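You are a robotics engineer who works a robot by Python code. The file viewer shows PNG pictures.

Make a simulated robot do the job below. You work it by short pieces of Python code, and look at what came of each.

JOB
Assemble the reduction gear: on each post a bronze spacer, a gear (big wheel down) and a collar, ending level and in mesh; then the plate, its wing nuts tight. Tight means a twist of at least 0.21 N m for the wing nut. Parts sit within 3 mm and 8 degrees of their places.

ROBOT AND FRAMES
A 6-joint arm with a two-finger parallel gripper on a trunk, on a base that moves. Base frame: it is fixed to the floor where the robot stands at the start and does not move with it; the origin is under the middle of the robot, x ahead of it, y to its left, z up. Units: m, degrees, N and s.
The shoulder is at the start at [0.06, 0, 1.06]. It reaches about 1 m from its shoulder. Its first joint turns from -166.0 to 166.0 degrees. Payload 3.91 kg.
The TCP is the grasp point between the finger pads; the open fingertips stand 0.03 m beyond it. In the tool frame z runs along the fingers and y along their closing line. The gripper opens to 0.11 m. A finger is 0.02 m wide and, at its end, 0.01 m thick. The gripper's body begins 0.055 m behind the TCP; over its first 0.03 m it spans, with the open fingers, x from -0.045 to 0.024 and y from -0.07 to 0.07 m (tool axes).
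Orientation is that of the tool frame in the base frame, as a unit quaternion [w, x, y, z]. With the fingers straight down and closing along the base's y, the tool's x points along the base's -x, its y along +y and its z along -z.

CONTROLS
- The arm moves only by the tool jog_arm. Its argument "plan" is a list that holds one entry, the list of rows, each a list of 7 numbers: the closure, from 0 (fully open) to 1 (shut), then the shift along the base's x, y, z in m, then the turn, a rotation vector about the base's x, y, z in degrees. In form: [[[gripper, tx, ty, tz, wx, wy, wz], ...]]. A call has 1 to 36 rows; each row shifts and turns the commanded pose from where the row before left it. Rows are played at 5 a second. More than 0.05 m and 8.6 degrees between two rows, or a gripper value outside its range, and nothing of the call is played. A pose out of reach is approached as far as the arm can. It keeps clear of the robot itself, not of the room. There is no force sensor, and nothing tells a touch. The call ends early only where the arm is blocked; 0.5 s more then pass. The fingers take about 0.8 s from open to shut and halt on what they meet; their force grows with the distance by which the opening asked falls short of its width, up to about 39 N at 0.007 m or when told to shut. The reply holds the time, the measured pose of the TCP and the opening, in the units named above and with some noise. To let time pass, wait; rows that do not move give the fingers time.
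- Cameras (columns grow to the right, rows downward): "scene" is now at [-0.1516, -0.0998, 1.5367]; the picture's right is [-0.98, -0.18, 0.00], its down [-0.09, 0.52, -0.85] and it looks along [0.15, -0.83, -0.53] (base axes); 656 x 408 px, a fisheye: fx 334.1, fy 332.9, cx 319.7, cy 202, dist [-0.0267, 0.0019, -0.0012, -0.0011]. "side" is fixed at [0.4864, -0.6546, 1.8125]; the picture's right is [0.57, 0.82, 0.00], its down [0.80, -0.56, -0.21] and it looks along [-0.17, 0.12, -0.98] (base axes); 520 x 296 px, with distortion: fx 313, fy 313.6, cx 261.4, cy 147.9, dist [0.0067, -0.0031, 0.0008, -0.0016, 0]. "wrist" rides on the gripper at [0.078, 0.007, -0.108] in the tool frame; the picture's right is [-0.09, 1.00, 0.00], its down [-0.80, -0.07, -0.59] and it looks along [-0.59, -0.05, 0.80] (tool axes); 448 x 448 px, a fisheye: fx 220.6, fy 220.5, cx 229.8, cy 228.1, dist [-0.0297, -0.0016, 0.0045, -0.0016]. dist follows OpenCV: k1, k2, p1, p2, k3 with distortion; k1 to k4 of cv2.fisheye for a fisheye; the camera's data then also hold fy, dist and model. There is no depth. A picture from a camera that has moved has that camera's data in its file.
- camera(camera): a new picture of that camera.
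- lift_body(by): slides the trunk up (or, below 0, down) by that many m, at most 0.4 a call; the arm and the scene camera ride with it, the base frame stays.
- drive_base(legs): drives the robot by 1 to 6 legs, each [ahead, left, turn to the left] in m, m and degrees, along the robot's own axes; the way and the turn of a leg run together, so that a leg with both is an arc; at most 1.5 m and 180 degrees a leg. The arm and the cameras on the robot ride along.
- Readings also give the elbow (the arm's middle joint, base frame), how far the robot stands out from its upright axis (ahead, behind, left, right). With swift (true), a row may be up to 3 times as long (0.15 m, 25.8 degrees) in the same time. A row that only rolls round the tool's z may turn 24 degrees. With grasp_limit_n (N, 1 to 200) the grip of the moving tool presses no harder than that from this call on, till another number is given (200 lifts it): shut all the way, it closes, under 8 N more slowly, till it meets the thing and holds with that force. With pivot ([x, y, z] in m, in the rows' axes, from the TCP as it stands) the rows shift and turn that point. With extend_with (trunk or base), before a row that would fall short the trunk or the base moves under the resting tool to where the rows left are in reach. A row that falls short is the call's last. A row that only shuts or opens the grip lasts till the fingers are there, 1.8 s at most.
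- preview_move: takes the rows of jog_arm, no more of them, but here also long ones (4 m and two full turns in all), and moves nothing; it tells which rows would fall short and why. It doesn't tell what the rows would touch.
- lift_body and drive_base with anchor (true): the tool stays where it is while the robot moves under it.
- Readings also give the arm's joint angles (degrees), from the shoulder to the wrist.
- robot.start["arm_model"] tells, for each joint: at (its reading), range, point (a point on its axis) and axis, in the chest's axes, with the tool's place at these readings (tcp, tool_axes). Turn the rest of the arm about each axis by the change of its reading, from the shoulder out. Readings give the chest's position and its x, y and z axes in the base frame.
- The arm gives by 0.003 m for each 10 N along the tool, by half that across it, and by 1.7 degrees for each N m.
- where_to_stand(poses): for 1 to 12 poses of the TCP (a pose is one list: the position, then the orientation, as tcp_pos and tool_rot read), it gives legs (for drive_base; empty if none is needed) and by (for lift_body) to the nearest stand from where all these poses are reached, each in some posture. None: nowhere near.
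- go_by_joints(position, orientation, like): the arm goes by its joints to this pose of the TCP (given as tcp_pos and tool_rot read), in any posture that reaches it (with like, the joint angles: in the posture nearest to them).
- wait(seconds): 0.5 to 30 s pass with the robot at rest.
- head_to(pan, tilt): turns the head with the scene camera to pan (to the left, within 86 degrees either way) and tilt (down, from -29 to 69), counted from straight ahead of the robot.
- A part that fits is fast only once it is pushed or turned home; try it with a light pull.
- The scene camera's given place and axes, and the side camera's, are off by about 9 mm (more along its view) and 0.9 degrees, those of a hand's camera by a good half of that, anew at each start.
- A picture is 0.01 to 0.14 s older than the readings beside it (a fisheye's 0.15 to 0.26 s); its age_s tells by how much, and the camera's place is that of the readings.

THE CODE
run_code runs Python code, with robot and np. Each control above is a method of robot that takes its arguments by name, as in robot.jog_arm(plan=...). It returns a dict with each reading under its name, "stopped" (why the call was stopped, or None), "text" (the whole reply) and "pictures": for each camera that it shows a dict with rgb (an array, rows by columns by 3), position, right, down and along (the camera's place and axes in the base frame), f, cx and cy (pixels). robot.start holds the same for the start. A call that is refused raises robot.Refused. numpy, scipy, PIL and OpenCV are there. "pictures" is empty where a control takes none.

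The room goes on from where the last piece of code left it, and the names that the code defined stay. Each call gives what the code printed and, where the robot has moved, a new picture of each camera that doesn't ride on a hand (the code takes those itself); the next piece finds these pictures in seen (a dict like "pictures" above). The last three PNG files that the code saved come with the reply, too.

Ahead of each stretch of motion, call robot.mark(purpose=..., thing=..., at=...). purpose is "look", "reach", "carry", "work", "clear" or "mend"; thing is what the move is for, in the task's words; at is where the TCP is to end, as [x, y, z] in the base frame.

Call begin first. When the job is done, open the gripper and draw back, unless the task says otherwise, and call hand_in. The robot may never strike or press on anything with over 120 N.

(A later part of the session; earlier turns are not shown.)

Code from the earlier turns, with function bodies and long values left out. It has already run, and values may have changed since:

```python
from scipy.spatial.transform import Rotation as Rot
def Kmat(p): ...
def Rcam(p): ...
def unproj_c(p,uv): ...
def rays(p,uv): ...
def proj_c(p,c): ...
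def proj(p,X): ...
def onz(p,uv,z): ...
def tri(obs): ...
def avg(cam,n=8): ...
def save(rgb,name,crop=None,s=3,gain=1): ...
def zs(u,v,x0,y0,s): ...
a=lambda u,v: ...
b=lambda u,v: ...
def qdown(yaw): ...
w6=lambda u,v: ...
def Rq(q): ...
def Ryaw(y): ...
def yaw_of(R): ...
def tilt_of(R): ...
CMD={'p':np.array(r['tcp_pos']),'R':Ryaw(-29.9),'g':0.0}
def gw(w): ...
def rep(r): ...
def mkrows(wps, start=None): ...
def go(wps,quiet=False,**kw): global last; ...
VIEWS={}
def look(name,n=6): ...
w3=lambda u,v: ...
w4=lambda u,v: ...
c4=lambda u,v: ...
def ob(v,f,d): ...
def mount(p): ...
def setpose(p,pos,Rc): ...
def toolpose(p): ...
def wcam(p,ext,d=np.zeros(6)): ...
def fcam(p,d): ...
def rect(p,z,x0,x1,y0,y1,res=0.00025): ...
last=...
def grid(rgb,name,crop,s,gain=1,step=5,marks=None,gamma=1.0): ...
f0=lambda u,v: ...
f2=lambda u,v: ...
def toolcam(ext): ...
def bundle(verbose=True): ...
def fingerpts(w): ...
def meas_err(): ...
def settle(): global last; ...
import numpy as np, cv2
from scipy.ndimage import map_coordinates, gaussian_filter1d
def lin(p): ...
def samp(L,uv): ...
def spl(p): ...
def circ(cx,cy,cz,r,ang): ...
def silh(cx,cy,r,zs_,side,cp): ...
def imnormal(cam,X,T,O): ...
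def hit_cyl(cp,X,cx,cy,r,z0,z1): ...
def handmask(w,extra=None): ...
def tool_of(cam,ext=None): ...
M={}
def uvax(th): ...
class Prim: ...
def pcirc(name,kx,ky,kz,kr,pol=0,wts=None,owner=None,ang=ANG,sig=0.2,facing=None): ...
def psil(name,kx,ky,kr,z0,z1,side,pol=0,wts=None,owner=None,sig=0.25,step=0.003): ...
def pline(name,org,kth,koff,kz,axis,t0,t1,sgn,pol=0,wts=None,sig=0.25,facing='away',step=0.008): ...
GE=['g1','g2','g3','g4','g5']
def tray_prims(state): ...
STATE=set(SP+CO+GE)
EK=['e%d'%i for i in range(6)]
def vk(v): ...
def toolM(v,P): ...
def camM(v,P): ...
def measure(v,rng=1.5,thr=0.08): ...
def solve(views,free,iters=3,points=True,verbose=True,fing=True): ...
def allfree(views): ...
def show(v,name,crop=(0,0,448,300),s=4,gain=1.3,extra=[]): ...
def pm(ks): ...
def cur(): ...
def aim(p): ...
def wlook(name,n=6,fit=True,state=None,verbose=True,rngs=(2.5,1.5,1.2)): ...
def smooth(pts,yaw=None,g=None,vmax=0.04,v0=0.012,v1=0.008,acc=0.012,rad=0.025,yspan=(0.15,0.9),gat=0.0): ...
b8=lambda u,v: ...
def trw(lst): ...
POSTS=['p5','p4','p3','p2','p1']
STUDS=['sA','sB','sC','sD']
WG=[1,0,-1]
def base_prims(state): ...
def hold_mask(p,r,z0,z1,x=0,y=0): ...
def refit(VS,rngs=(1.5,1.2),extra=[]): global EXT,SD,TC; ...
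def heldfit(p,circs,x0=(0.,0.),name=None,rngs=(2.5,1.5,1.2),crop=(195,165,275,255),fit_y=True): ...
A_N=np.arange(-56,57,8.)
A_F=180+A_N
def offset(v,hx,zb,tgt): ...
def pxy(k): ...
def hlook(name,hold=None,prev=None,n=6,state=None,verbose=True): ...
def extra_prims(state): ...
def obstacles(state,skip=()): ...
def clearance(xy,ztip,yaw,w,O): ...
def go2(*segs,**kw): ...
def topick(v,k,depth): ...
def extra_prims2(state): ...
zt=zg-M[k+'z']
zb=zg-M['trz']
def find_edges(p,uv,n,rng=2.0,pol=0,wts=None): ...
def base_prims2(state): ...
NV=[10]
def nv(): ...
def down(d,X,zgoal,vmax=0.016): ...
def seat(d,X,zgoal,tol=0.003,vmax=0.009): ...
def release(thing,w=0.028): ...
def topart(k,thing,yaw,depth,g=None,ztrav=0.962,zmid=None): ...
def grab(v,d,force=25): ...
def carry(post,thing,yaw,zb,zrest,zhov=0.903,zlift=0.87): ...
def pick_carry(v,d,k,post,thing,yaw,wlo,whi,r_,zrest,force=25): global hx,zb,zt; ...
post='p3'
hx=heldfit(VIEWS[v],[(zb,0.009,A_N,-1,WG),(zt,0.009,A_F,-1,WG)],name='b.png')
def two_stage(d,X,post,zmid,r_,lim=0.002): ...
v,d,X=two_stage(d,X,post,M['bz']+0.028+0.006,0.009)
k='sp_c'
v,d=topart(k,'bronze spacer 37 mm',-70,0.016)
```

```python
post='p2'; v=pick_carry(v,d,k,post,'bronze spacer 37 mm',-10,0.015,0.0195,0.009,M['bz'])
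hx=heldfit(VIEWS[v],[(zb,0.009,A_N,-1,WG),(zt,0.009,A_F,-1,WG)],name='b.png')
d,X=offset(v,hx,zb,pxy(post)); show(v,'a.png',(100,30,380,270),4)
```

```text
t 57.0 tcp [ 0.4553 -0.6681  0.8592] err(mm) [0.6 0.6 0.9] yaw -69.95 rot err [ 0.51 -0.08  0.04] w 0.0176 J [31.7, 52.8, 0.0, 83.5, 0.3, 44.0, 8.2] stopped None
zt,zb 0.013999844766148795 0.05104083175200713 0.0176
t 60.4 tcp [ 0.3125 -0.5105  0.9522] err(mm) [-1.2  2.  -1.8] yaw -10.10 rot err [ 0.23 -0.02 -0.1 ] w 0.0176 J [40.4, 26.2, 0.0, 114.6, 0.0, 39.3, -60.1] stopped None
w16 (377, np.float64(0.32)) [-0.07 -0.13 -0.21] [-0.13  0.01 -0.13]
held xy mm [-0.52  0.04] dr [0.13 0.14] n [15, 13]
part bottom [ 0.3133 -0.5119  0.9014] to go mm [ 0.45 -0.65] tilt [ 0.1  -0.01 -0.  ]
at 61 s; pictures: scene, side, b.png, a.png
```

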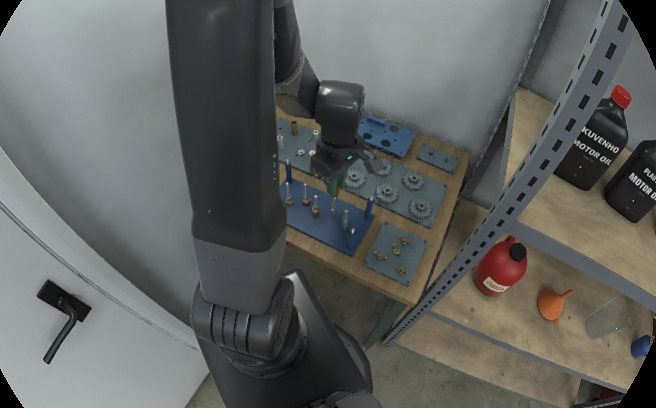

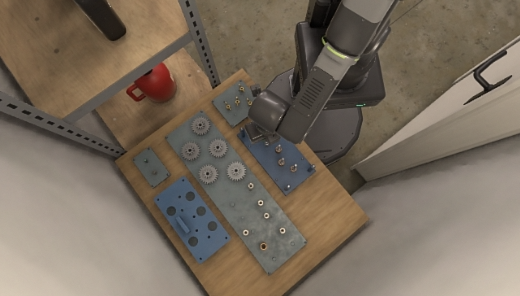

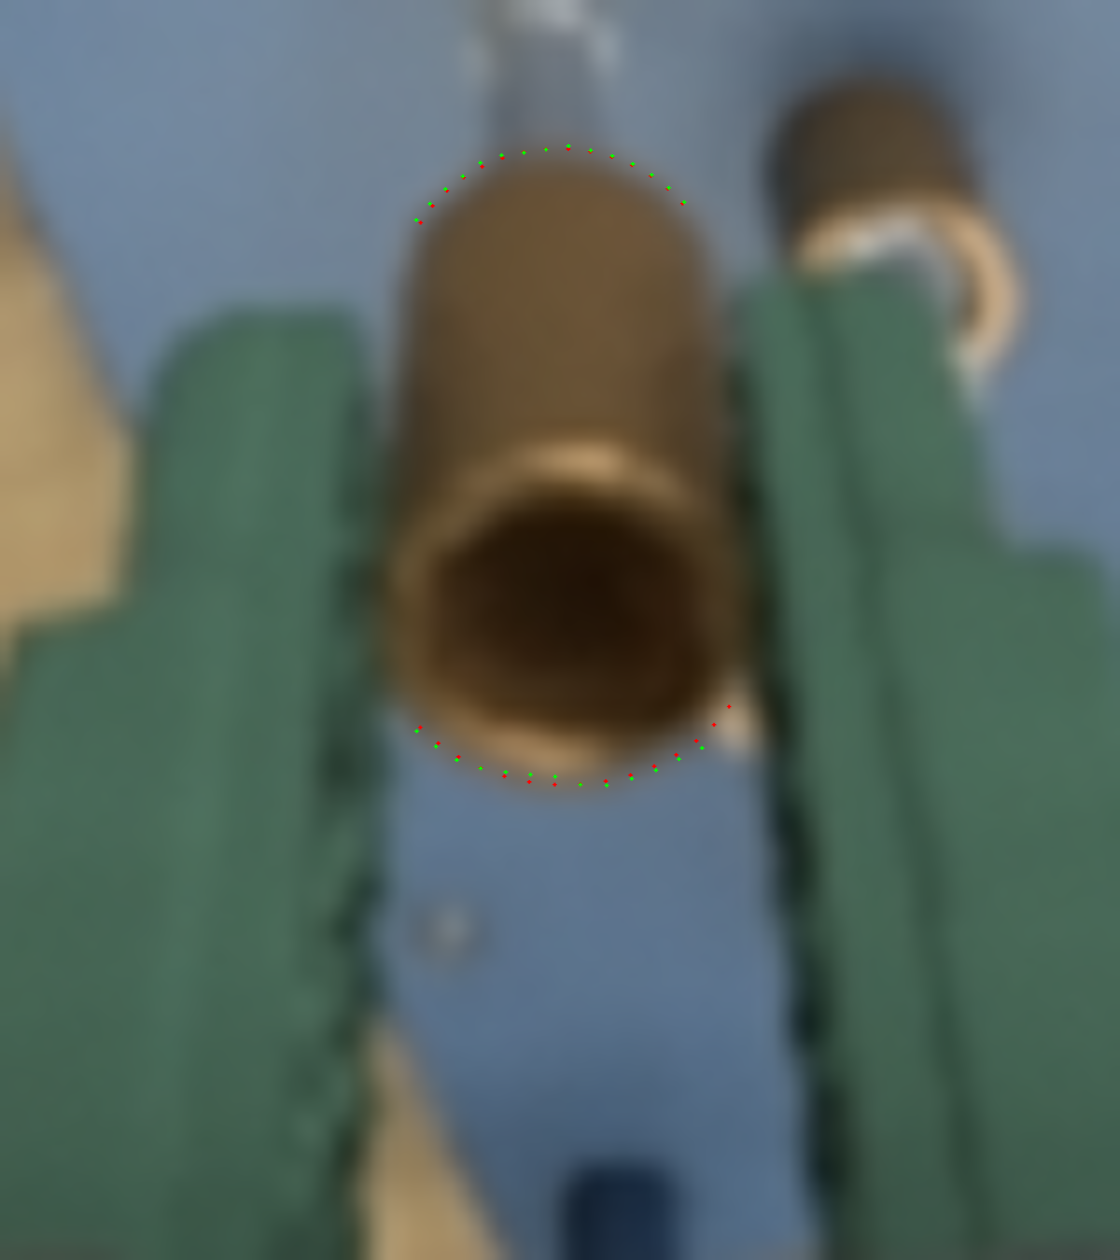

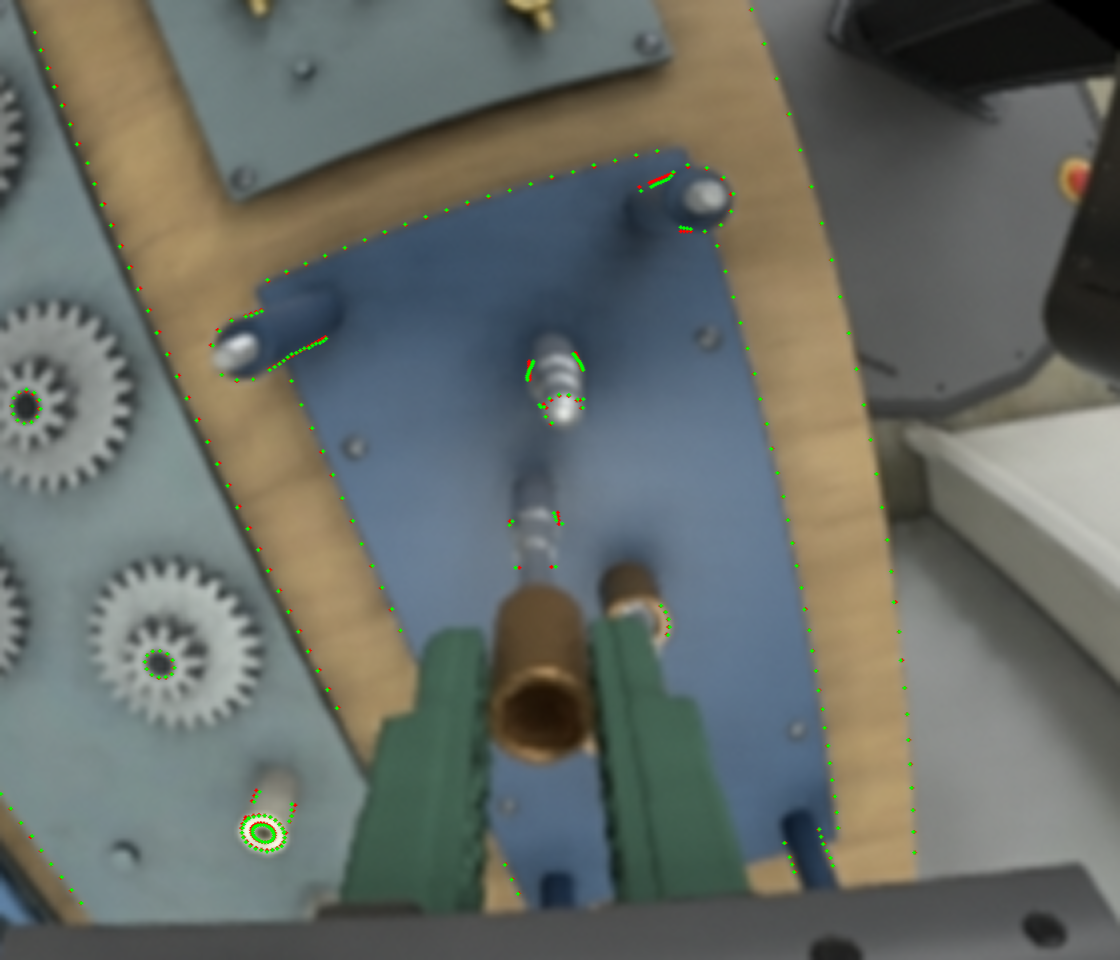

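```python
v,d,X=two_stage(d,X,post,M['bz']+0.037+0.006,0.009); show(v,'b.png',(100,30,380,270),4)
seat(d,X,M['bz']+0.0008); release('bronze spacer 37 mm'); STATE.add('Sp2')
k='sp_e'; v,d=topart(k,'bronze spacer 46 mm',-25,0.018); show(v,'a.png',(0,0,448,300),3)
```

```text
t 62.5 tcp [ 0.3143 -0.5137  0.9012] err(mm) [ 0.1 -0.5 -3.1] yaw -10.10 rot err [ 0.24  0.09 -0.1 ] w 0.0176 J [40.3, 34.1, 0.0, 115.9, 0.0, 30.2, -60.0] stopped None
w17 (257, np.float64(0.3)) [-0.12 -0.07  0.92] [-0.09 -0.11 -0.15]
part bottom [ 0.3147 -0.5137  0.8512] to go mm [-0.99  1.14] tilt [ 0.15 -0.01 -0.  ]
t 64.4 tcp [ 0.3117 -0.5125  0.8615] err(mm) [-1.5 -0.5 -0.9] yaw -10.10 rot err [ 0.1  -0.12 -0.1 ] w 0.0176 J [40.6, 40.6, 0.0, 116.8, 0.3, 22.7, -60.6] stopped None
t 65.2 tcp [ 0.3113 -0.5121  0.8613] err(mm) [-1.9 -0.1 -1.1] yaw -10.10 rot err [ 0.22 -0.13 -0.1 ] w 0.0283 J [40.7, 40.6, 0.0, 116.8, 0.3, 22.7, -60.7] stopped None
t 69.0 tcp [ 0.5615 -0.7006  0.8917] err(mm) [-1.3  1.  -0.5] yaw -25.07 rot err [ 0.14  0.09 -0.07] w 0.0283 J [24.2, 56.1, 0.0, 68.0, 0.0, 55.8, -29.2] stopped None
w18 (379, np.float64(0.35)) [-0.89  0.34  0.05] [-0.03  0.12  0.17]
tip [ 0.5604 -0.7002  0.8616] to go mm [  2.38  -1.4  -26.45]
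at 70 s; pictures: scene, side, b.png, a.png
```

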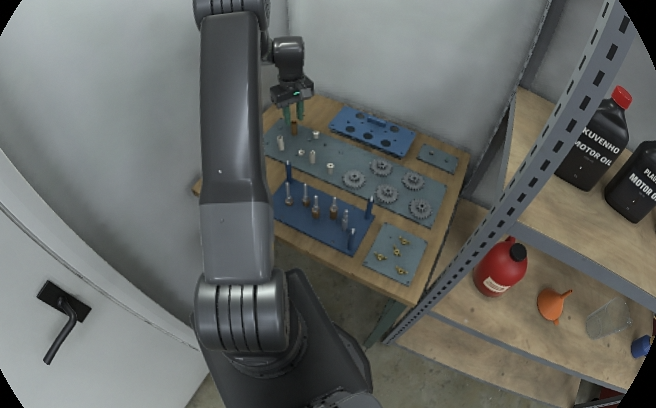

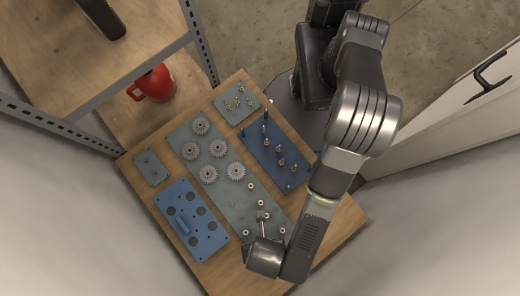

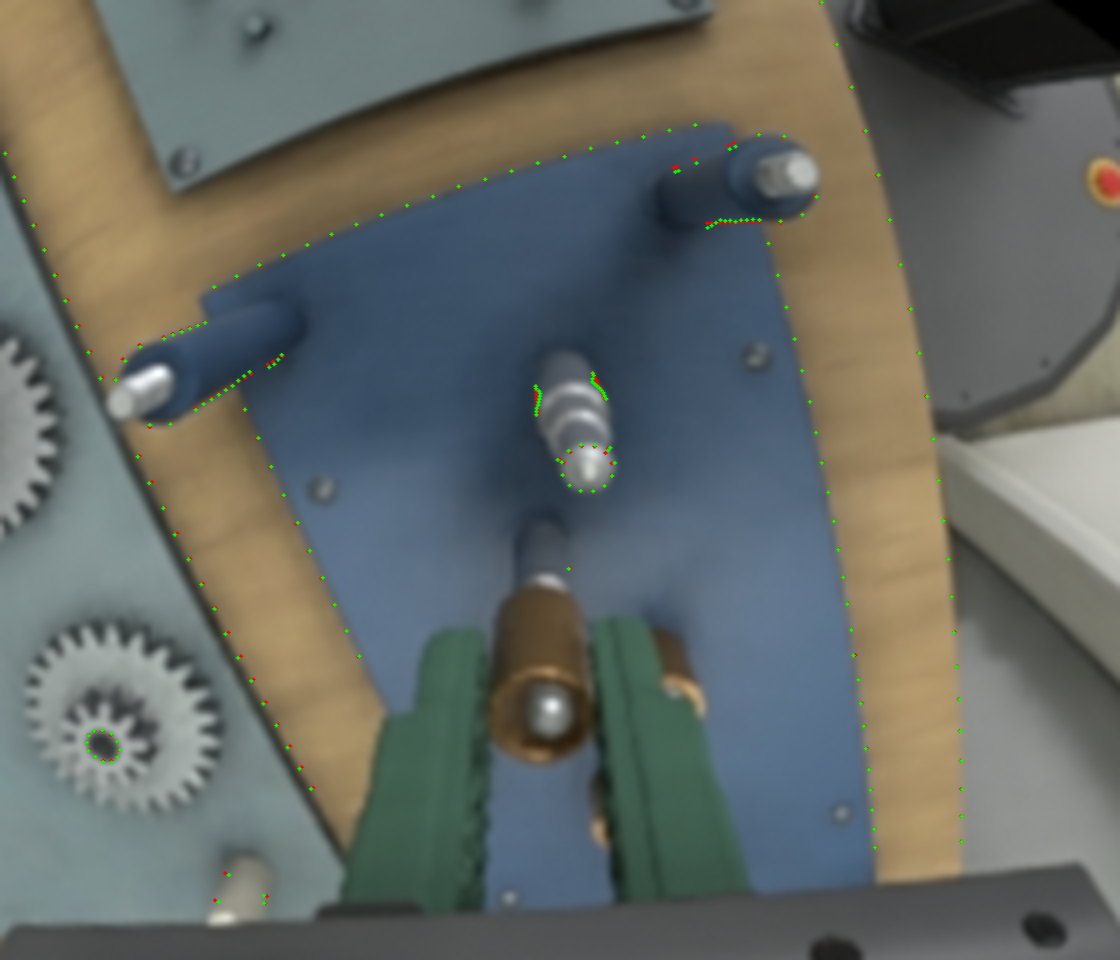

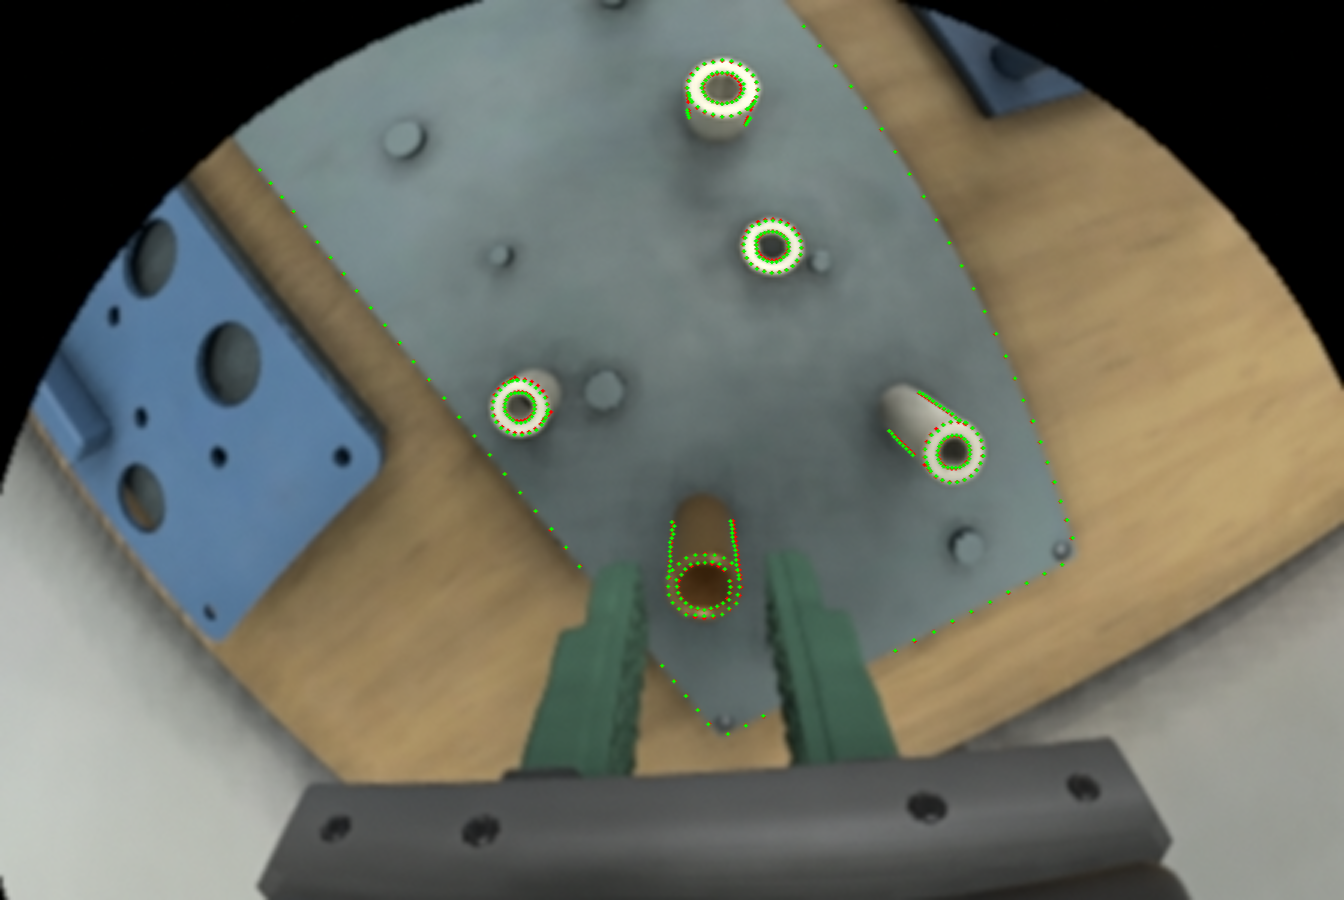

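```python
post='p1'; v=pick_carry(v,d,k,post,'bronze spacer 46 mm',-20,0.015,0.0195,0.009,M['bz'])
hx=heldfit(VIEWS[v],[(zb,0.009,A_N,-1,WG),(zt,0.009,A_F,-1,WG)],name='b.png')
d,X=offset(v,hx,zb,pxy(post)); show(v,'a.png',(60,0,380,270),4)
def table(vs):
    for w in vs:
        p=VIEWS[w]; pt,Rt=toolM(w,M); print(w,np.round(p['cmd']['p'],3),'yaw %.0f'%yaw_of(p['cmd']['R']),'vis-cmd',np.round((pt-p['cmd']['p'])*1e3,1),'read-cmd',np.round((p['tcp']-p['cmd']['p'])*1e3,1),'rot',np.round((Rot.from_matrix(Rt)*p['cmd']['R'].inv()).as_rotvec(degrees=True),2))
table(['w%d'%i for i in range(3,NV[0]+1)])
```

```text
t 71.7 tcp [ 0.5649 -0.7031  0.8647] err(mm) [-0.3 -0.1 -1. ] yaw -24.82 rot err [0.41 0.26 0.18] w 0.0176 J [24.1, 59.0, 0.0, 67.1, 0.2, 54.1, -29.3] stopped None
zt,zb 0.011999747262014915 0.058513653353991724 0.0176
t 75.6 tcp [ 0.2735 -0.495   0.9632] err(mm) [-1.2  1.7  1.7] yaw -20.28 rot err [ 0.15  0.21 -0.28] w 0.0176 J [45.9, 22.7, 0.0, 117.4, -0.4, 40.1, -55.3] stopped None
w19 (263, np.float64(0.24)) [ 0.67  0.72 -0.42] [-0.05  0.    0.08]
held xy mm [ 1.37 -0.03] dr [0.11 0.16] n [15, 15]
part bottom [ 0.2727 -0.4936  0.9043] to go mm [ 2.01 -3.03] tilt [ 0.1   0.21 -0.  ]
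w3 [ 0.507 -0.678  0.905] yaw -80 vis-cmd [ 1.4 -1.1  0.9] read-cmd [ 1.4 -1.5  0.8] rot [ 0.29  0.07 -0.19]
w4 [ 0.507 -0.685  0.852] yaw -80 vis-cmd [ 0.2  1.  -1.7] read-cmd [ 0.4  0.7 -1.9] rot [ 0.18 -0.08 -0.22]
w5 [ 0.507 -0.686  0.842] yaw -80 vis-cmd [ 0.8  0.9 -1.5] read-cmd [ 0.6  0.9 -1.9] rot [ 0.29 -0.15 -0.22]
w6 [ 0.428 -0.488  0.942] yaw -80 vis-cmd [2.1 0.5 0.1] read-cmd [ 0.9  1.6 -0.1] rot [ 0.27 -0.19 -0.13]
w7 [ 0.426 -0.488  0.876] yaw -80 vis-cmd [ 1.1  0.2 -0.3] read-cmd [ 2.  -0.4  0. ] rot [ 0.25 -0.18 -0.12]
w8 [ 0.427 -0.488  0.843] yaw -80 vis-cmd [ 0.5 -0.   1.2] read-cmd [0.6 0.5 1.5] rot [ 0.31 -0.14 -0.13]
w9 [ 0.413 -0.688  0.865] yaw -105 vis-cmd [ 0.  -0.4  0.1] read-cmd [0.6 0.5 0.7] rot [ 0.08  0.19 -0.03]
w10 [ 0.391 -0.51   0.942] yaw -15 vis-cmd [-0.5  2.  -0.1] read-cmd [ 0.2  2.8 -0.9] rot [ 0.19  0.16 -0.21]
w11 [ 0.39  -0.51   0.872] yaw -15 vis-cmd [ 0.1  1.4 -0.8] read-cmd [-1.2  0.3 -1.3] rot [ 0.18  0.22 -0.26]
w12 [ 0.376 -0.715  0.874] yaw -10 vis-cmd [-1.2  1.5  0.9] read-cmd [-0.5  1.1  0.2] rot [-0.11  0.12 -0.22]
w13 [ 0.351 -0.492  0.947] yaw -10 vis-cmd [-0.7 -1.5 -1. ] read-cmd [-0.  -1.8 -1.2] rot [-0.2  -0.02 -0.23]
w14 [ 0.352 -0.491  0.888] yaw -10 vis-cmd [-0.7 -0.3 -0.6] read-cmd [ 0.4 -1.  -1.4] rot [-0.16  0.07 -0.2 ]
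w15 [ 0.454 -0.669  0.883] yaw -70 vis-cmd [-0.5  0.  -0.6] read-cmd [-0.8 -0.1 -0.4] rot [ 0.14 -0.12 -0.06]
w16 [ 0.314 -0.513  0.954] yaw -10 vis-cmd [-1.   0.6 -1.6] read-cmd [-0.9  0.7 -1.4] rot [ 0.1  -0.01 -0.23]
w17 [ 0.314 -0.513  0.904] yaw -10 vis-cmd [ 0.  -0.6 -2. ] read-cmd [ 0.1 -0.5 -3. ] rot [ 0.15 -0.01 -0.25]
w18 [ 0.563 -0.702  0.892] yaw -25 vis-cmd [-2.3  1.3 -0.5] read-cmd [-1.4  1.  -0.6] rot [0.11 0.21 0.1 ]
w19 [ 0.275 -0.497  0.962] yaw -20 vis-cmd [-0.5  2.5  1.3] read-cmd [-1.2  1.8  1.7] rot [ 0.1   0.21 -0.2 ]
at 76 s; pictures: scene, side, b.png, a.png
```

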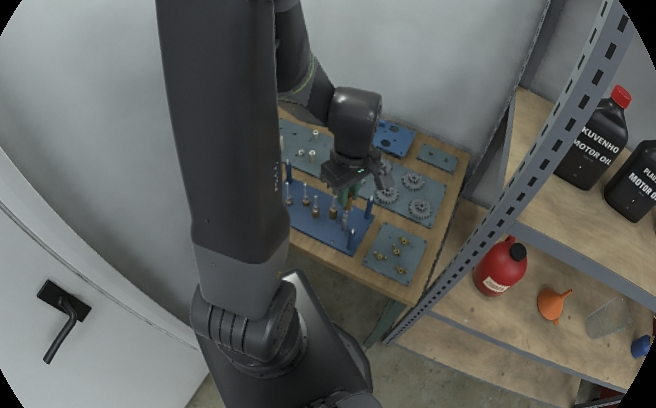

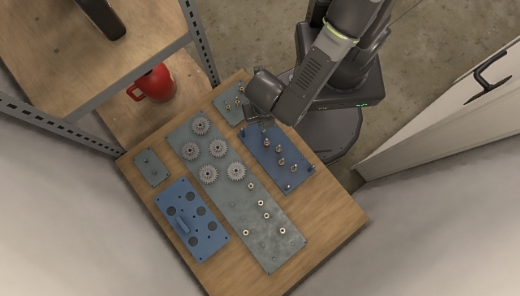

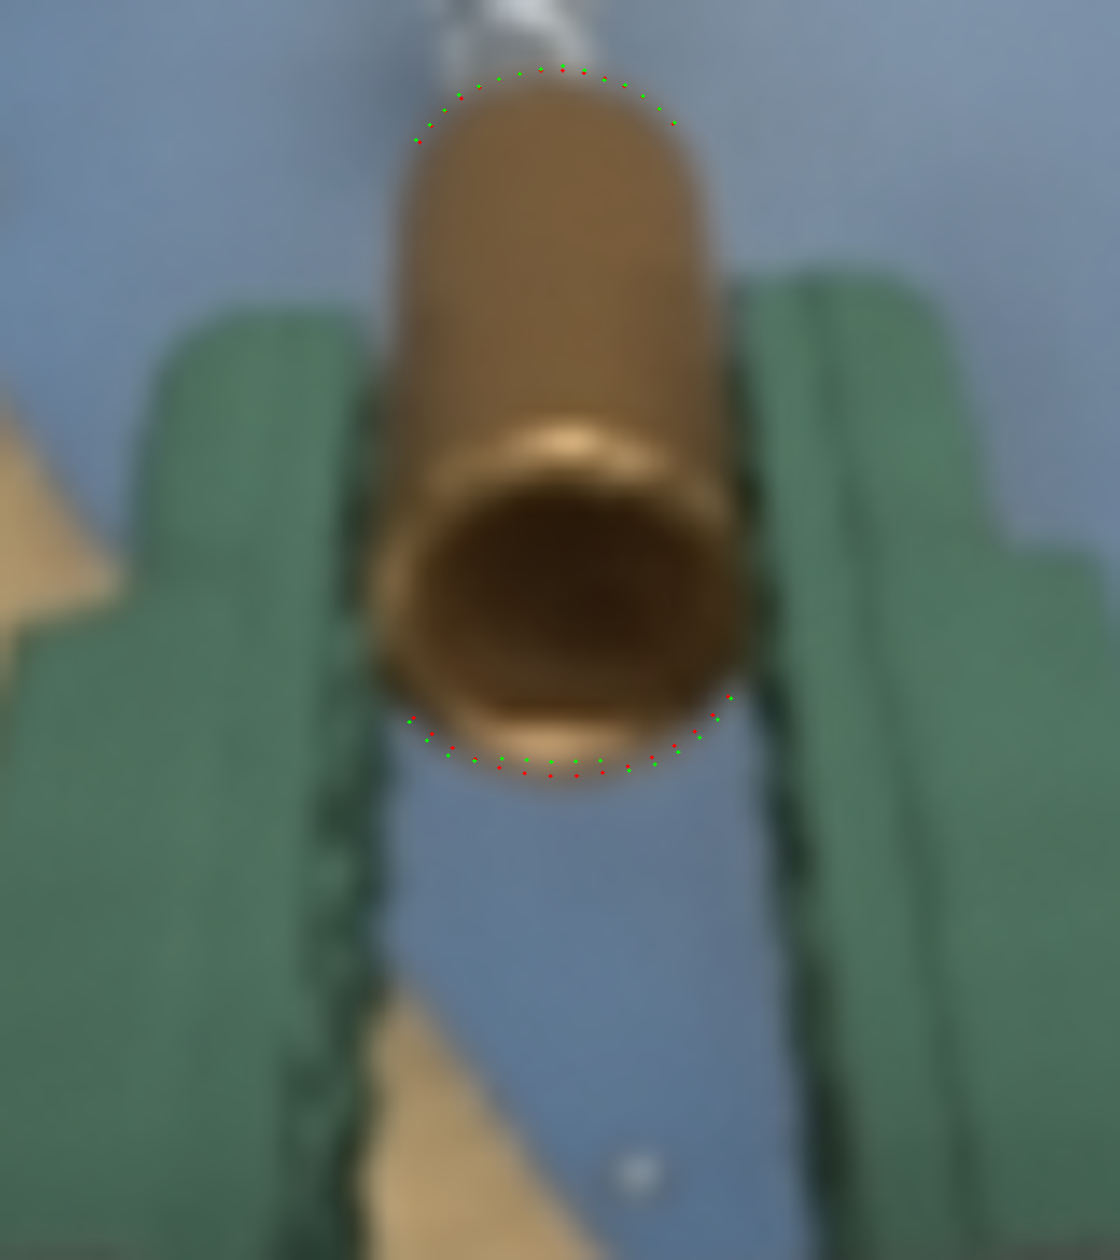

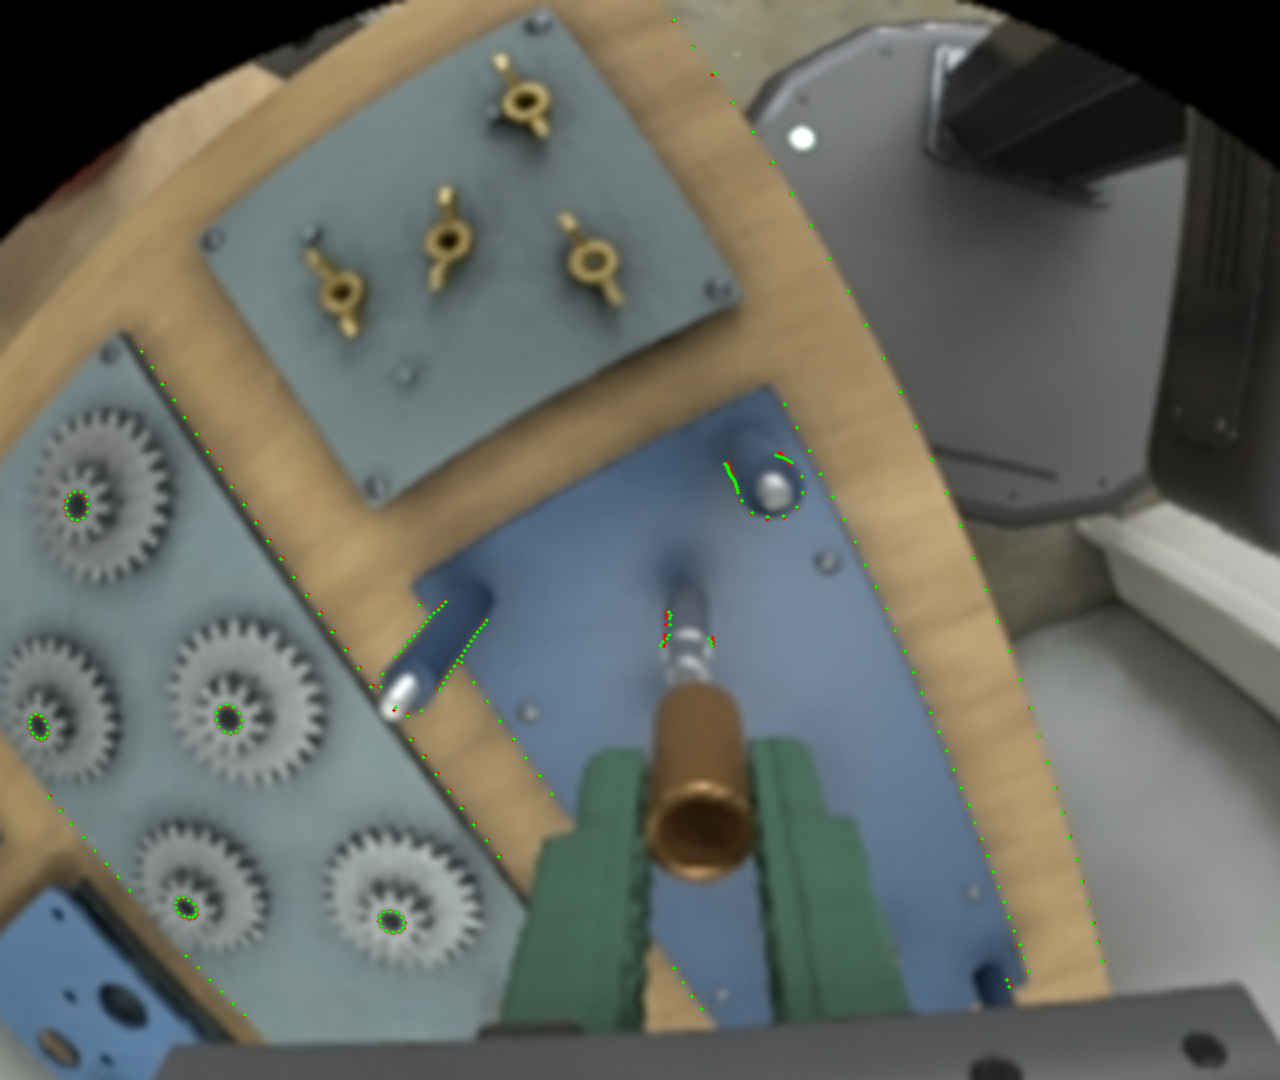

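```python
def verr(v): return toolM(v,M)[0]-VIEWS[v]['cmd']['p']
def down(d,X,zgoal,vmax=0.016,v_=None):
    v_=v_ or 'w%d'%NV[0]; e=verr(v_); dz=zgoal-X[2]; rho=np.exp(-abs(dz)/0.07)
    p=CMD['p']+[d[0],d[1],0]; z1=max(dz*0.15,-0.006)
    return go(smooth([p+[0,0,z1],p+[0,0,dz]+(1-rho)*e],vmax=vmax,v0=0.004,v1=0.004,acc=0.005))
v,d,X=two_stage(d,X,post,M['bz']+0.046+0.006,0.009); show(v,'b.png',(100,30,380,270),4)
seat(d,X,M['bz']+0.0008); STATE.add('Sp1')
refit(['w%d'%i for i in range(0,NV[0]+1)])
pm([k+a_ for k in POSTS+STUDS for a_ in 'xy']+['bz','sz','tabz','trz','pr1','pr3','sr','prt','ptz','zS0','zS1','zS2','zS3']+EK+[g+a_ for g in GE for a_ in 'xyz'])
```

```text
t 77.7 tcp [ 0.2776 -0.4992  0.9166] err(mm) [ 1.2 -0.6 -1.8] yaw -20.28 rot err [ 0.27  0.19 -0.28] w 0.0176 J [45.6, 30.4, 0.0, 118.7, -0.5, 31.0, -54.9] stopped None
w20 (219, np.float64(0.24)) [-0.69  0.66 -0.29] [0.04 0.   0.08]
part bottom [ 0.2754 -0.4979  0.8581] to go mm [-0.73  1.23] tilt [ 0.2   0.21 -0.  ]
t 79.9 tcp [ 0.2751 -0.4976  0.8693] err(mm) [-0.9 -0.3  0.5] yaw -20.28 rot err [ 0.15  0.21 -0.28] w 0.0176 J [45.9, 38.5, 0.0, 120.0, -0.5, 21.5, -55.2] stopped None
w0 (1069, np.float64(0.4)) [1.45 0.7  0.02] [0.11 0.07 0.01]
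w1 (1243, np.float64(0.46)) [-0.49  0.35 -0.15] [-0.04 -0.19 -0.04]
w2 (1072, np.float64(0.33)) [-0.81 -1.05 -1.38] [ 0.11 -0.02  0.04]
w3 (735, np.float64(0.21)) [0.17 0.28 0.07] [-0.02  0.   -0.01]
w4 (652, np.float64(0.28)) [-0.02  0.22  0.12] [ 0.05  0.04 -0.02]
w5 (554, np.float64(0.26)) [ 0.38 -0.01  0.3 ] [ 0.08  0.04 -0.03]
w6 (502, np.float64(0.22)) [ 1.65 -1.11  0.25] [-0.13 -0.09  0.01]
w7 (376, np.float64(0.2)) [-0.49  0.49 -0.5 ] [-0.15 -0.02  0.03]
w8 (307, np.float64(0.22)) [ 0.29 -0.74 -0.54] [-0.09  0.02  0.01]
w9 (587, np.float64(0.26)) [-0.27 -0.98 -0.72] [ 0.08  0.01 -0.09]
w10 (718, np.float64(0.26)) [-0.41 -1.12  0.82] [-0.01  0.06  0.06]
w11 (417, np.float64(0.24)) [1.54 0.86 0.53] [0.06 0.08 0.13]
w12 (310, np.float64(0.23)) [-0.28  0.11  0.59] [-0.05  0.05 -0.06]
w13 (467, np.float64(0.22)) [-0.45 -0.14  0.26] [-0.04 -0.05 -0.01]
w14 (379, np.float64(0.18)) [-0.94  0.48  0.85] [-0.03 -0.    0.01]
w15 (464, np.float64(0.24)) [ 0.54 -0.13 -0.38] [-0.03  0.   -0.04]
w16 (378, np.float64(0.25)) [ 0.05 -0.5  -0.13] [-0.08 -0.04 -0.12]
w17 (257, np.float64(0.19)) [ 0.04 -0.44  0.84] [-0.03 -0.08 -0.12]
w18 (379, np.float64(0.29)) [-0.79  0.17  0.03] [0.03 0.07 0.17]
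w19 (257, np.float64(0.16)) [ 0.98  0.47 -0.47] [-0.03  0.    0.07]
w20 (219, np.float64(0.15)) [-0.41  0.4  -0.34] [0.07 0.01 0.09]
p5x 428.28(0.26), p5y -488.64(0.27), p4x 390.75(0.25), p4y -508.65(0.24), p3x 351.50(0.26), p3y -492.72(0.25), p2x 314.05(0.27), p2y -512.82(0.26), p1x 274.77(0.31), p1y -497.00(0.29), sAx 237.67(0.36), sAy -460.29(0.34), sBx 243.05(0.33), sBy -555.99(0.32), sCx 466.51(0.27), sCy -543.35(0.26), sDx 461.05(0.30), sDy -447.53(0.28), bz 808.16(0.43), sz 882.65(0.46), tabz 801.10(0.44), trz 806.76(0.43), pr1 6.49(0.03), pr3 3.74(0.02), sr 6.84(0.02), prt 3.64(0.03), ptz 889.25(0.41), zS0 818.27(0.54), zS1 827.55(0.66), zS2 837.55(1.87), zS3 845.57(0.00), e0 -2.12(0.26), e1 -2.82(0.17), e2 -2.58(0.48), e3 8.01(0.57), e4 -2.44(0.60), e5 -0.99(1.41), g1x 136.86(0.53), g1y -651.60(0.54), g1z 825.90(0.47), g2x 232.19(0.38), g2y -646.63(0.39), g2z 825.45(0.41), g3x 327.77(0.29), g3y -641.34(0.31), g3z 825.42(0.40), g4x 188.75(0.49), g4y -724.89(0.53), g4z 825.58(0.43), g5x 284.25(0.38), g5y -719.71(0.42), g5z 825.50(0.41)
at 80 s; pictures: scene, side, b.png
```

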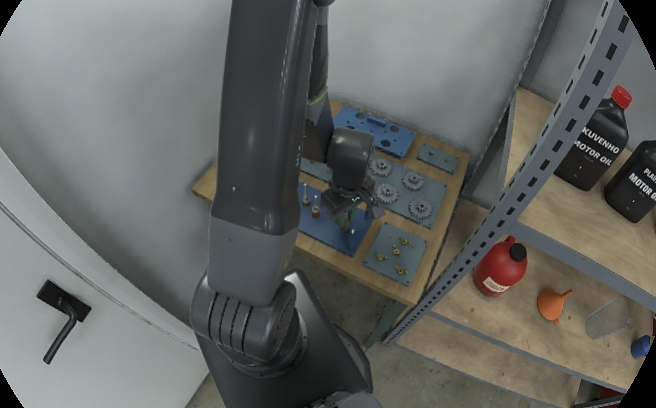

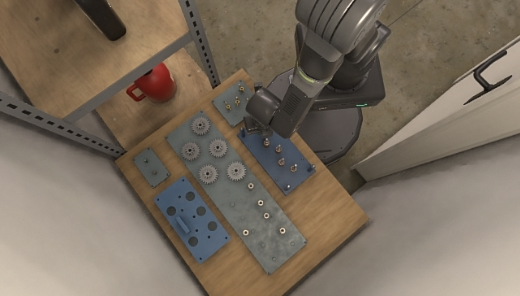

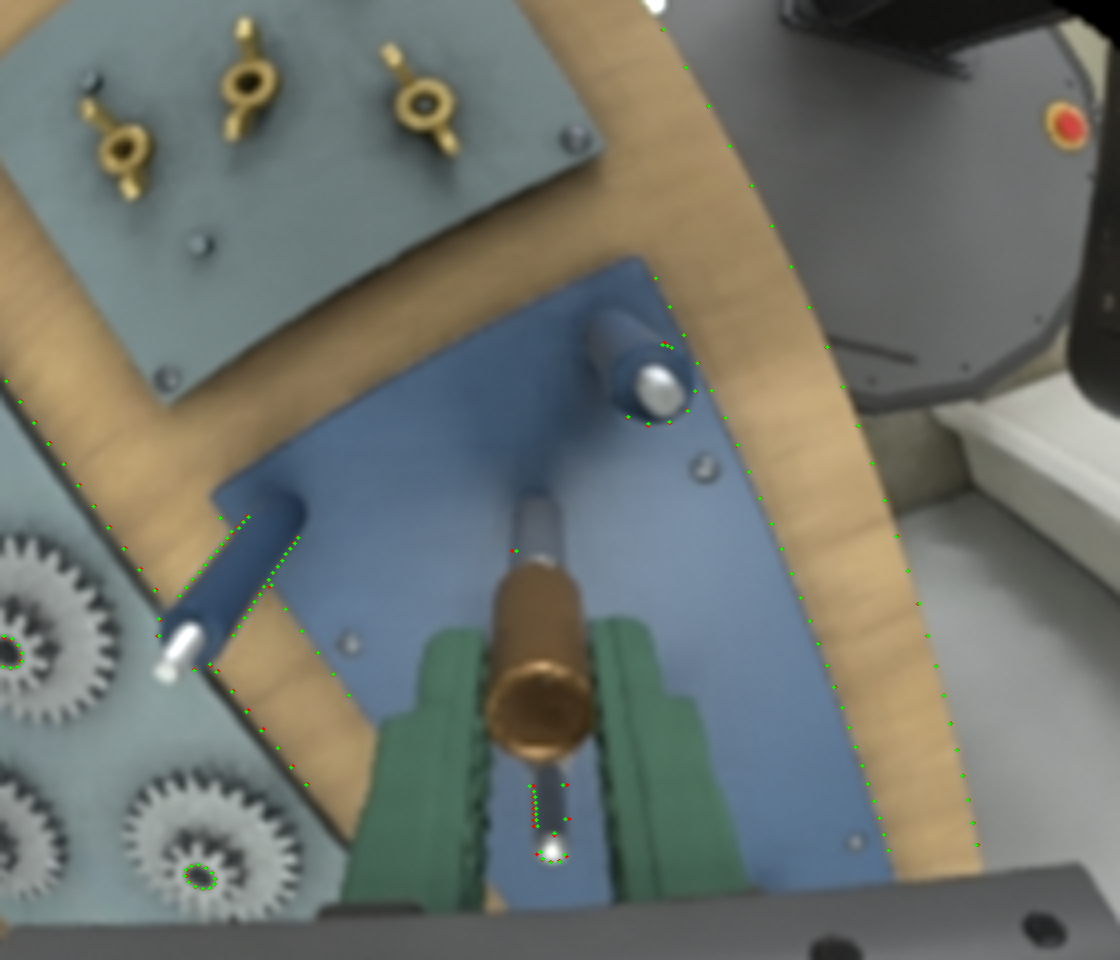

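```python
def vcam(v):
    c=camM(v,M); c['rgb']=VIEWS[v]['rgb']; return c
def rectg(v,xy,z,h=0.038,res=0.00015): return rect(vcam(v),z,xy[0]-h,xy[0]+h,xy[1]-h,xy[1]+h,res)[:500,:500]
def harm(v,xy,z,rs,N,use=None,n=720):
    c=vcam(v); p=VIEWS[v]; a_=np.linspace(0,2*np.pi,n,endpoint=False); I=0; ok=np.ones(n,bool)
    for r_ in rs:
        X=circ(xy[0],xy[1],z,r_,a_)[0]; uv=proj(c,X); iu=np.clip(np.round(uv).astype(int),0,447); ok&=p['mask'][iu[:,1],iu[:,0]]==0
        I=I+np.log(np.maximum(samp(spl(p),uv)[:,0],0.002)+0.01)
    if use is not None: ok&=use(a_,X,c['position'])
    I=I/len(rs); I=I-gaussian_filter1d(I,n/N*0.8,mode='wrap')
    if ok.sum()<10: return np.nan,0,0
    F=(I*np.exp(1j*N*a_))[ok].mean()*2
    return np.degrees(np.angle(F))/N%(360/N),abs(F),ok.mean()
ims=[np.hstack([rectg(v,pxy(g),z) for v,g in (('w12','g5'),('w12','g3'),('w17','g2'))]) for z in(0.8155,0.8255)]
save(np.vstack(ims),'a.png',None,1,1.2)
for N in (22,23,24,25,26): print(N,harm('w12',pxy('g5'),0.8155,[0.030,0.031],N))
for N in (9,10,11,12): print(N,harm('w12',pxy('g5'),0.8255,[0.0125,0.0135],N))
for g in GE:
    for v in ['w2','w3','w9','w10','w12','w13','w15','w16','w17','w19','w20']:
        a1=harm(v,pxy(g),0.8155,[0.029,0.030,0.031],24); a2=harm(v,pxy(g),0.8255,[0.012,0.013],10)
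        if a1[2]>0.9: print(g,v,np.round(a1,2),np.round(a2,2))
```

```text
22 (np.float64(8.54370995568625), np.float64(0.035136662882388474), np.float64(1.0))
23 (np.float64(9.470195624608046), np.float64(0.14210494449137273), np.float64(1.0))
24 (np.float64(8.218998714707443), np.float64(0.8256737984057037), np.float64(1.0))
25 (np.float64(7.029578235591465), np.float64(0.130241261564989), np.float64(1.0))
26 (np.float64(2.675789918594541), np.float64(0.027919250652562844), np.float64(1.0))
9 (np.float64(26.89009137037347), np.float64(0.17591372186039086), np.float64(1.0))
10 (np.float64(23.54005309085783), np.float64(0.6331582098101861), np.float64(1.0))
11 (np.float64(19.039499821894335), np.float64(0.1559294227157131), np.float64(1.0))
12 (np.float64(11.230462997791902), np.float64(0.026036050456361783), np.float64(1.0))
g1 w9 [7.43 0.16 1.  ] [8.89 0.14 1.  ]
g1 w19 [8.27 0.38 1.  ] [11.24  0.4   1.  ]
g1 w20 [8.16 0.43 1.  ] [10.94  0.41  1.  ]
g2 w2 [13.27  0.37  1.  ] [6.9  0.38 1.  ]
g2 w9 [13.3   0.37  1.  ] [6.9  0.39 1.  ]
g2 w10 [13.24  0.45  1.  ] [7.08 0.49 1.  ]
g2 w13 [13.23  0.49  1.  ] [6.97 0.53 1.  ]
g2 w16 [13.28  0.53  1.  ] [7.36 0.59 1.  ]
g2 w17 [13.3   0.57  1.  ] [7.17 0.65 1.  ]
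g2 w19 [13.22  0.41  1.  ] [7.31 0.47 1.  ]
g2 w20 [13.26  0.48  1.  ] [7.36 0.54 1.  ]
g3 w2 [3.41 0.44 1.  ] [3.62 0.46 1.  ]
g3 w3 [3.24 0.45 1.  ] [3.07 0.48 1.  ]
g3 w9 [3.31 0.58 1.  ] [3.11 0.58 1.  ]
g3 w10 [3.14 0.52 1.  ] [3.41 0.57 1.  ]
g3 w12 [3.11 0.94 1.  ] [3.21 0.69 1.  ]
g3 w13 [3.22 0.51 1.  ] [3.34 0.52 1.  ]
g3 w15 [3.23 0.56 1.  ] [3.09 0.57 1.  ]
g3 w16 [3.09 0.46 1.  ] [3.19 0.47 1.  ]
g3 w17 [3.18 0.53 1.  ] [3.17 0.52 1.  ]
g3 w19 [3.25 0.33 0.99] [3.62 0.31 1.  ]
g4 w2 [3.06 0.23 1.  ] [26.82  0.23  1.  ]
g4 w3 [2.98 0.12 1.  ] [27.    0.12  1.  ]
g4 w15 [3.06 0.19 1.  ] [27.   0.2  1. ]
g4 w16 [3.18 0.35 1.  ] [26.99  0.35  1.  ]
g4 w19 [3.37 0.26 1.  ] [27.52  0.3   1.  ]
g4 w20 [3.24 0.28 1.  ] [27.38  0.31  1.  ]
g5 w2 [8.2  0.36 1.  ] [23.01  0.42  1.  ]
g5 w3 [8.3  0.28 1.  ] [23.19  0.29  1.  ]
g5 w10 [8.17 0.37 1.  ] [23.38  0.36  1.  ]
g5 w12 [8.21 0.89 1.  ] [23.58  0.71  1.  ]
g5 w13 [8.17 0.37 1.  ] [23.    0.38  1.  ]
g5 w15 [8.28 0.41 1.  ] [22.98  0.42  1.  ]
g5 w16 [8.18 0.36 1.  ] [23.38  0.37  1.  ]
g5 w17 [8.22 0.38 1.  ] [23.22  0.4   1.  ]
g5 w19 [8.32 0.25 1.  ] [23.54  0.23  1.  ]
g5 w20 [8.28 0.24 1.  ] [23.12  0.28  1.  ]
at 80 s; pictures: a.png
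```

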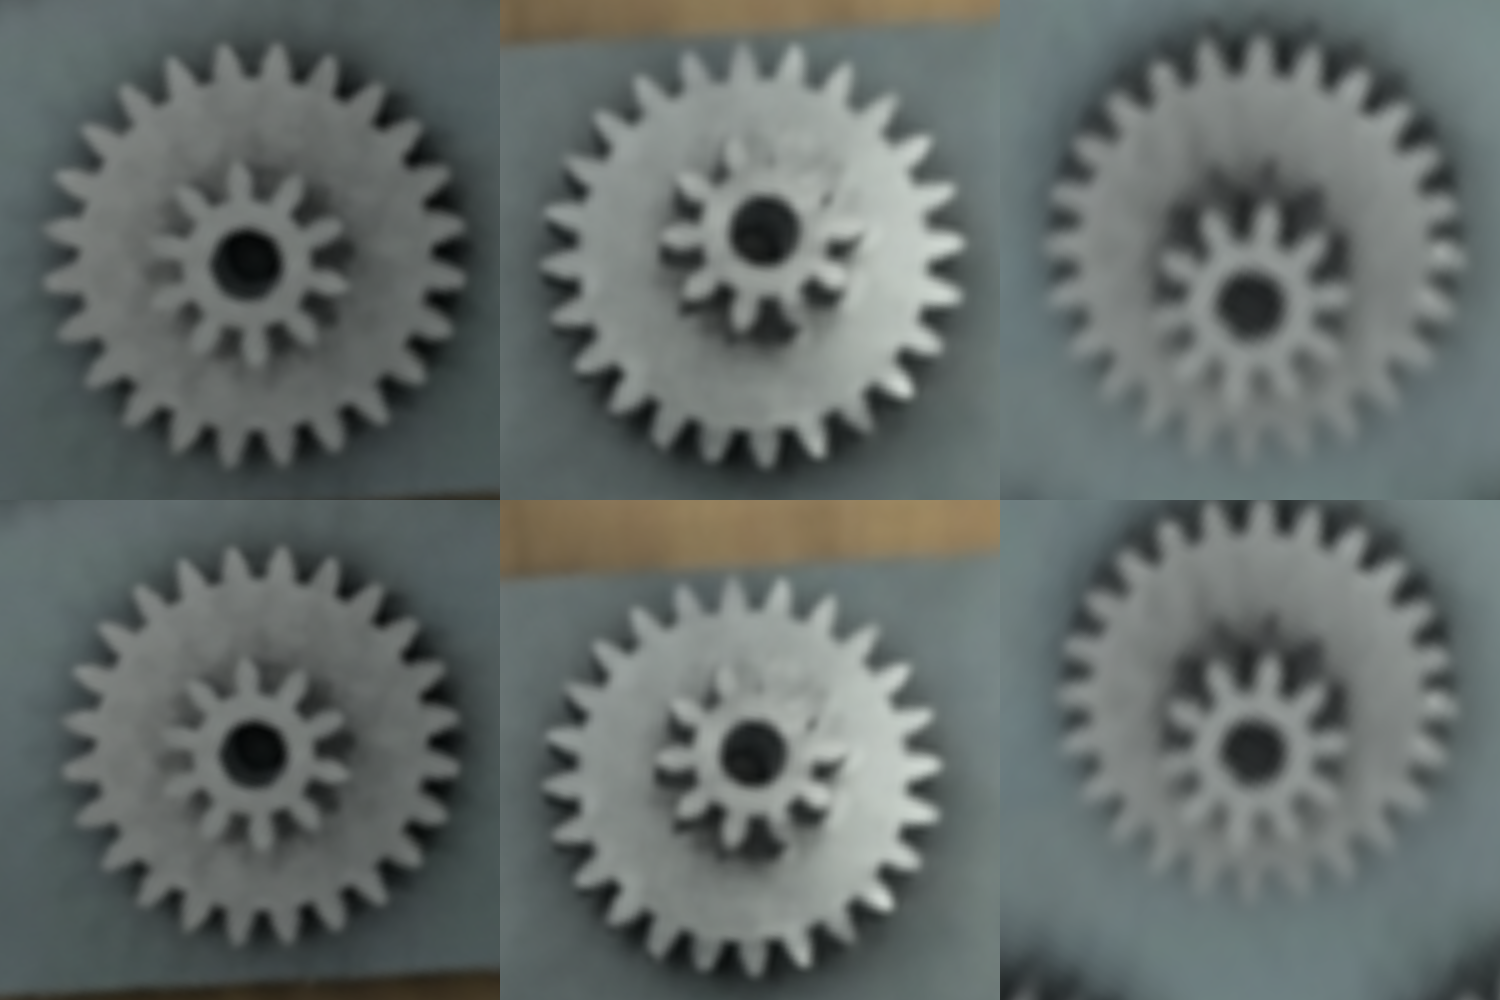

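```python
GTH={'g1':83.2,'g2':43.25,'g3':3.2,'g4':63.2,'g5':23.2}
release('bronze spacer 46 mm')
k='g3'; v,d=topart(k,'gear',3.2,0.007,g=gw(0.042)); show(v,'a.png',(0,0,448,300),3)
print(harm(v,pxy(k),0.8155,[0.029,0.030,0.031],24),harm(v,pxy(k),0.8255,[0.012,0.013],10),yaw_of(Rot.from_matrix(toolM(v,M)[1])))
```

```text
t 81.2 tcp [ 0.2734 -0.4966  0.8682] err(mm) [-2.6  0.7 -0.6] yaw -20.28 rot err [ 0.15  0.21 -0.28] w 0.0286 J [46.1, 38.6, 0.0, 120.1, -0.4, 21.4, -55.4] stopped None
t 84.0 tcp [ 0.3285 -0.6401  0.8646] err(mm) [0.7 1.2 0.2] yaw 3.21 rot err [ 0.12 -0.23  0.01] w 0.0426 J [44.1, 47.7, 0.0, 94.6, 0.3, 37.5, -77.4] stopped None
w21 (228, np.float64(0.26)) [-0.24 -1.3  -0.15] [ 0.1  -0.03  0.05]
tip [ 0.3283 -0.6413  0.8345] to go mm [ -0.52   0.01 -16.12]
(np.float64(3.1440035905392034), np.float64(0.6871359201992585), np.float64(0.6916666666666667)) (np.float64(3.234405202253407), np.float64(0.4660546773032089), np.float64(1.0)) 3.1446098850013526
at 85 s; pictures: scene, side, a.png
```

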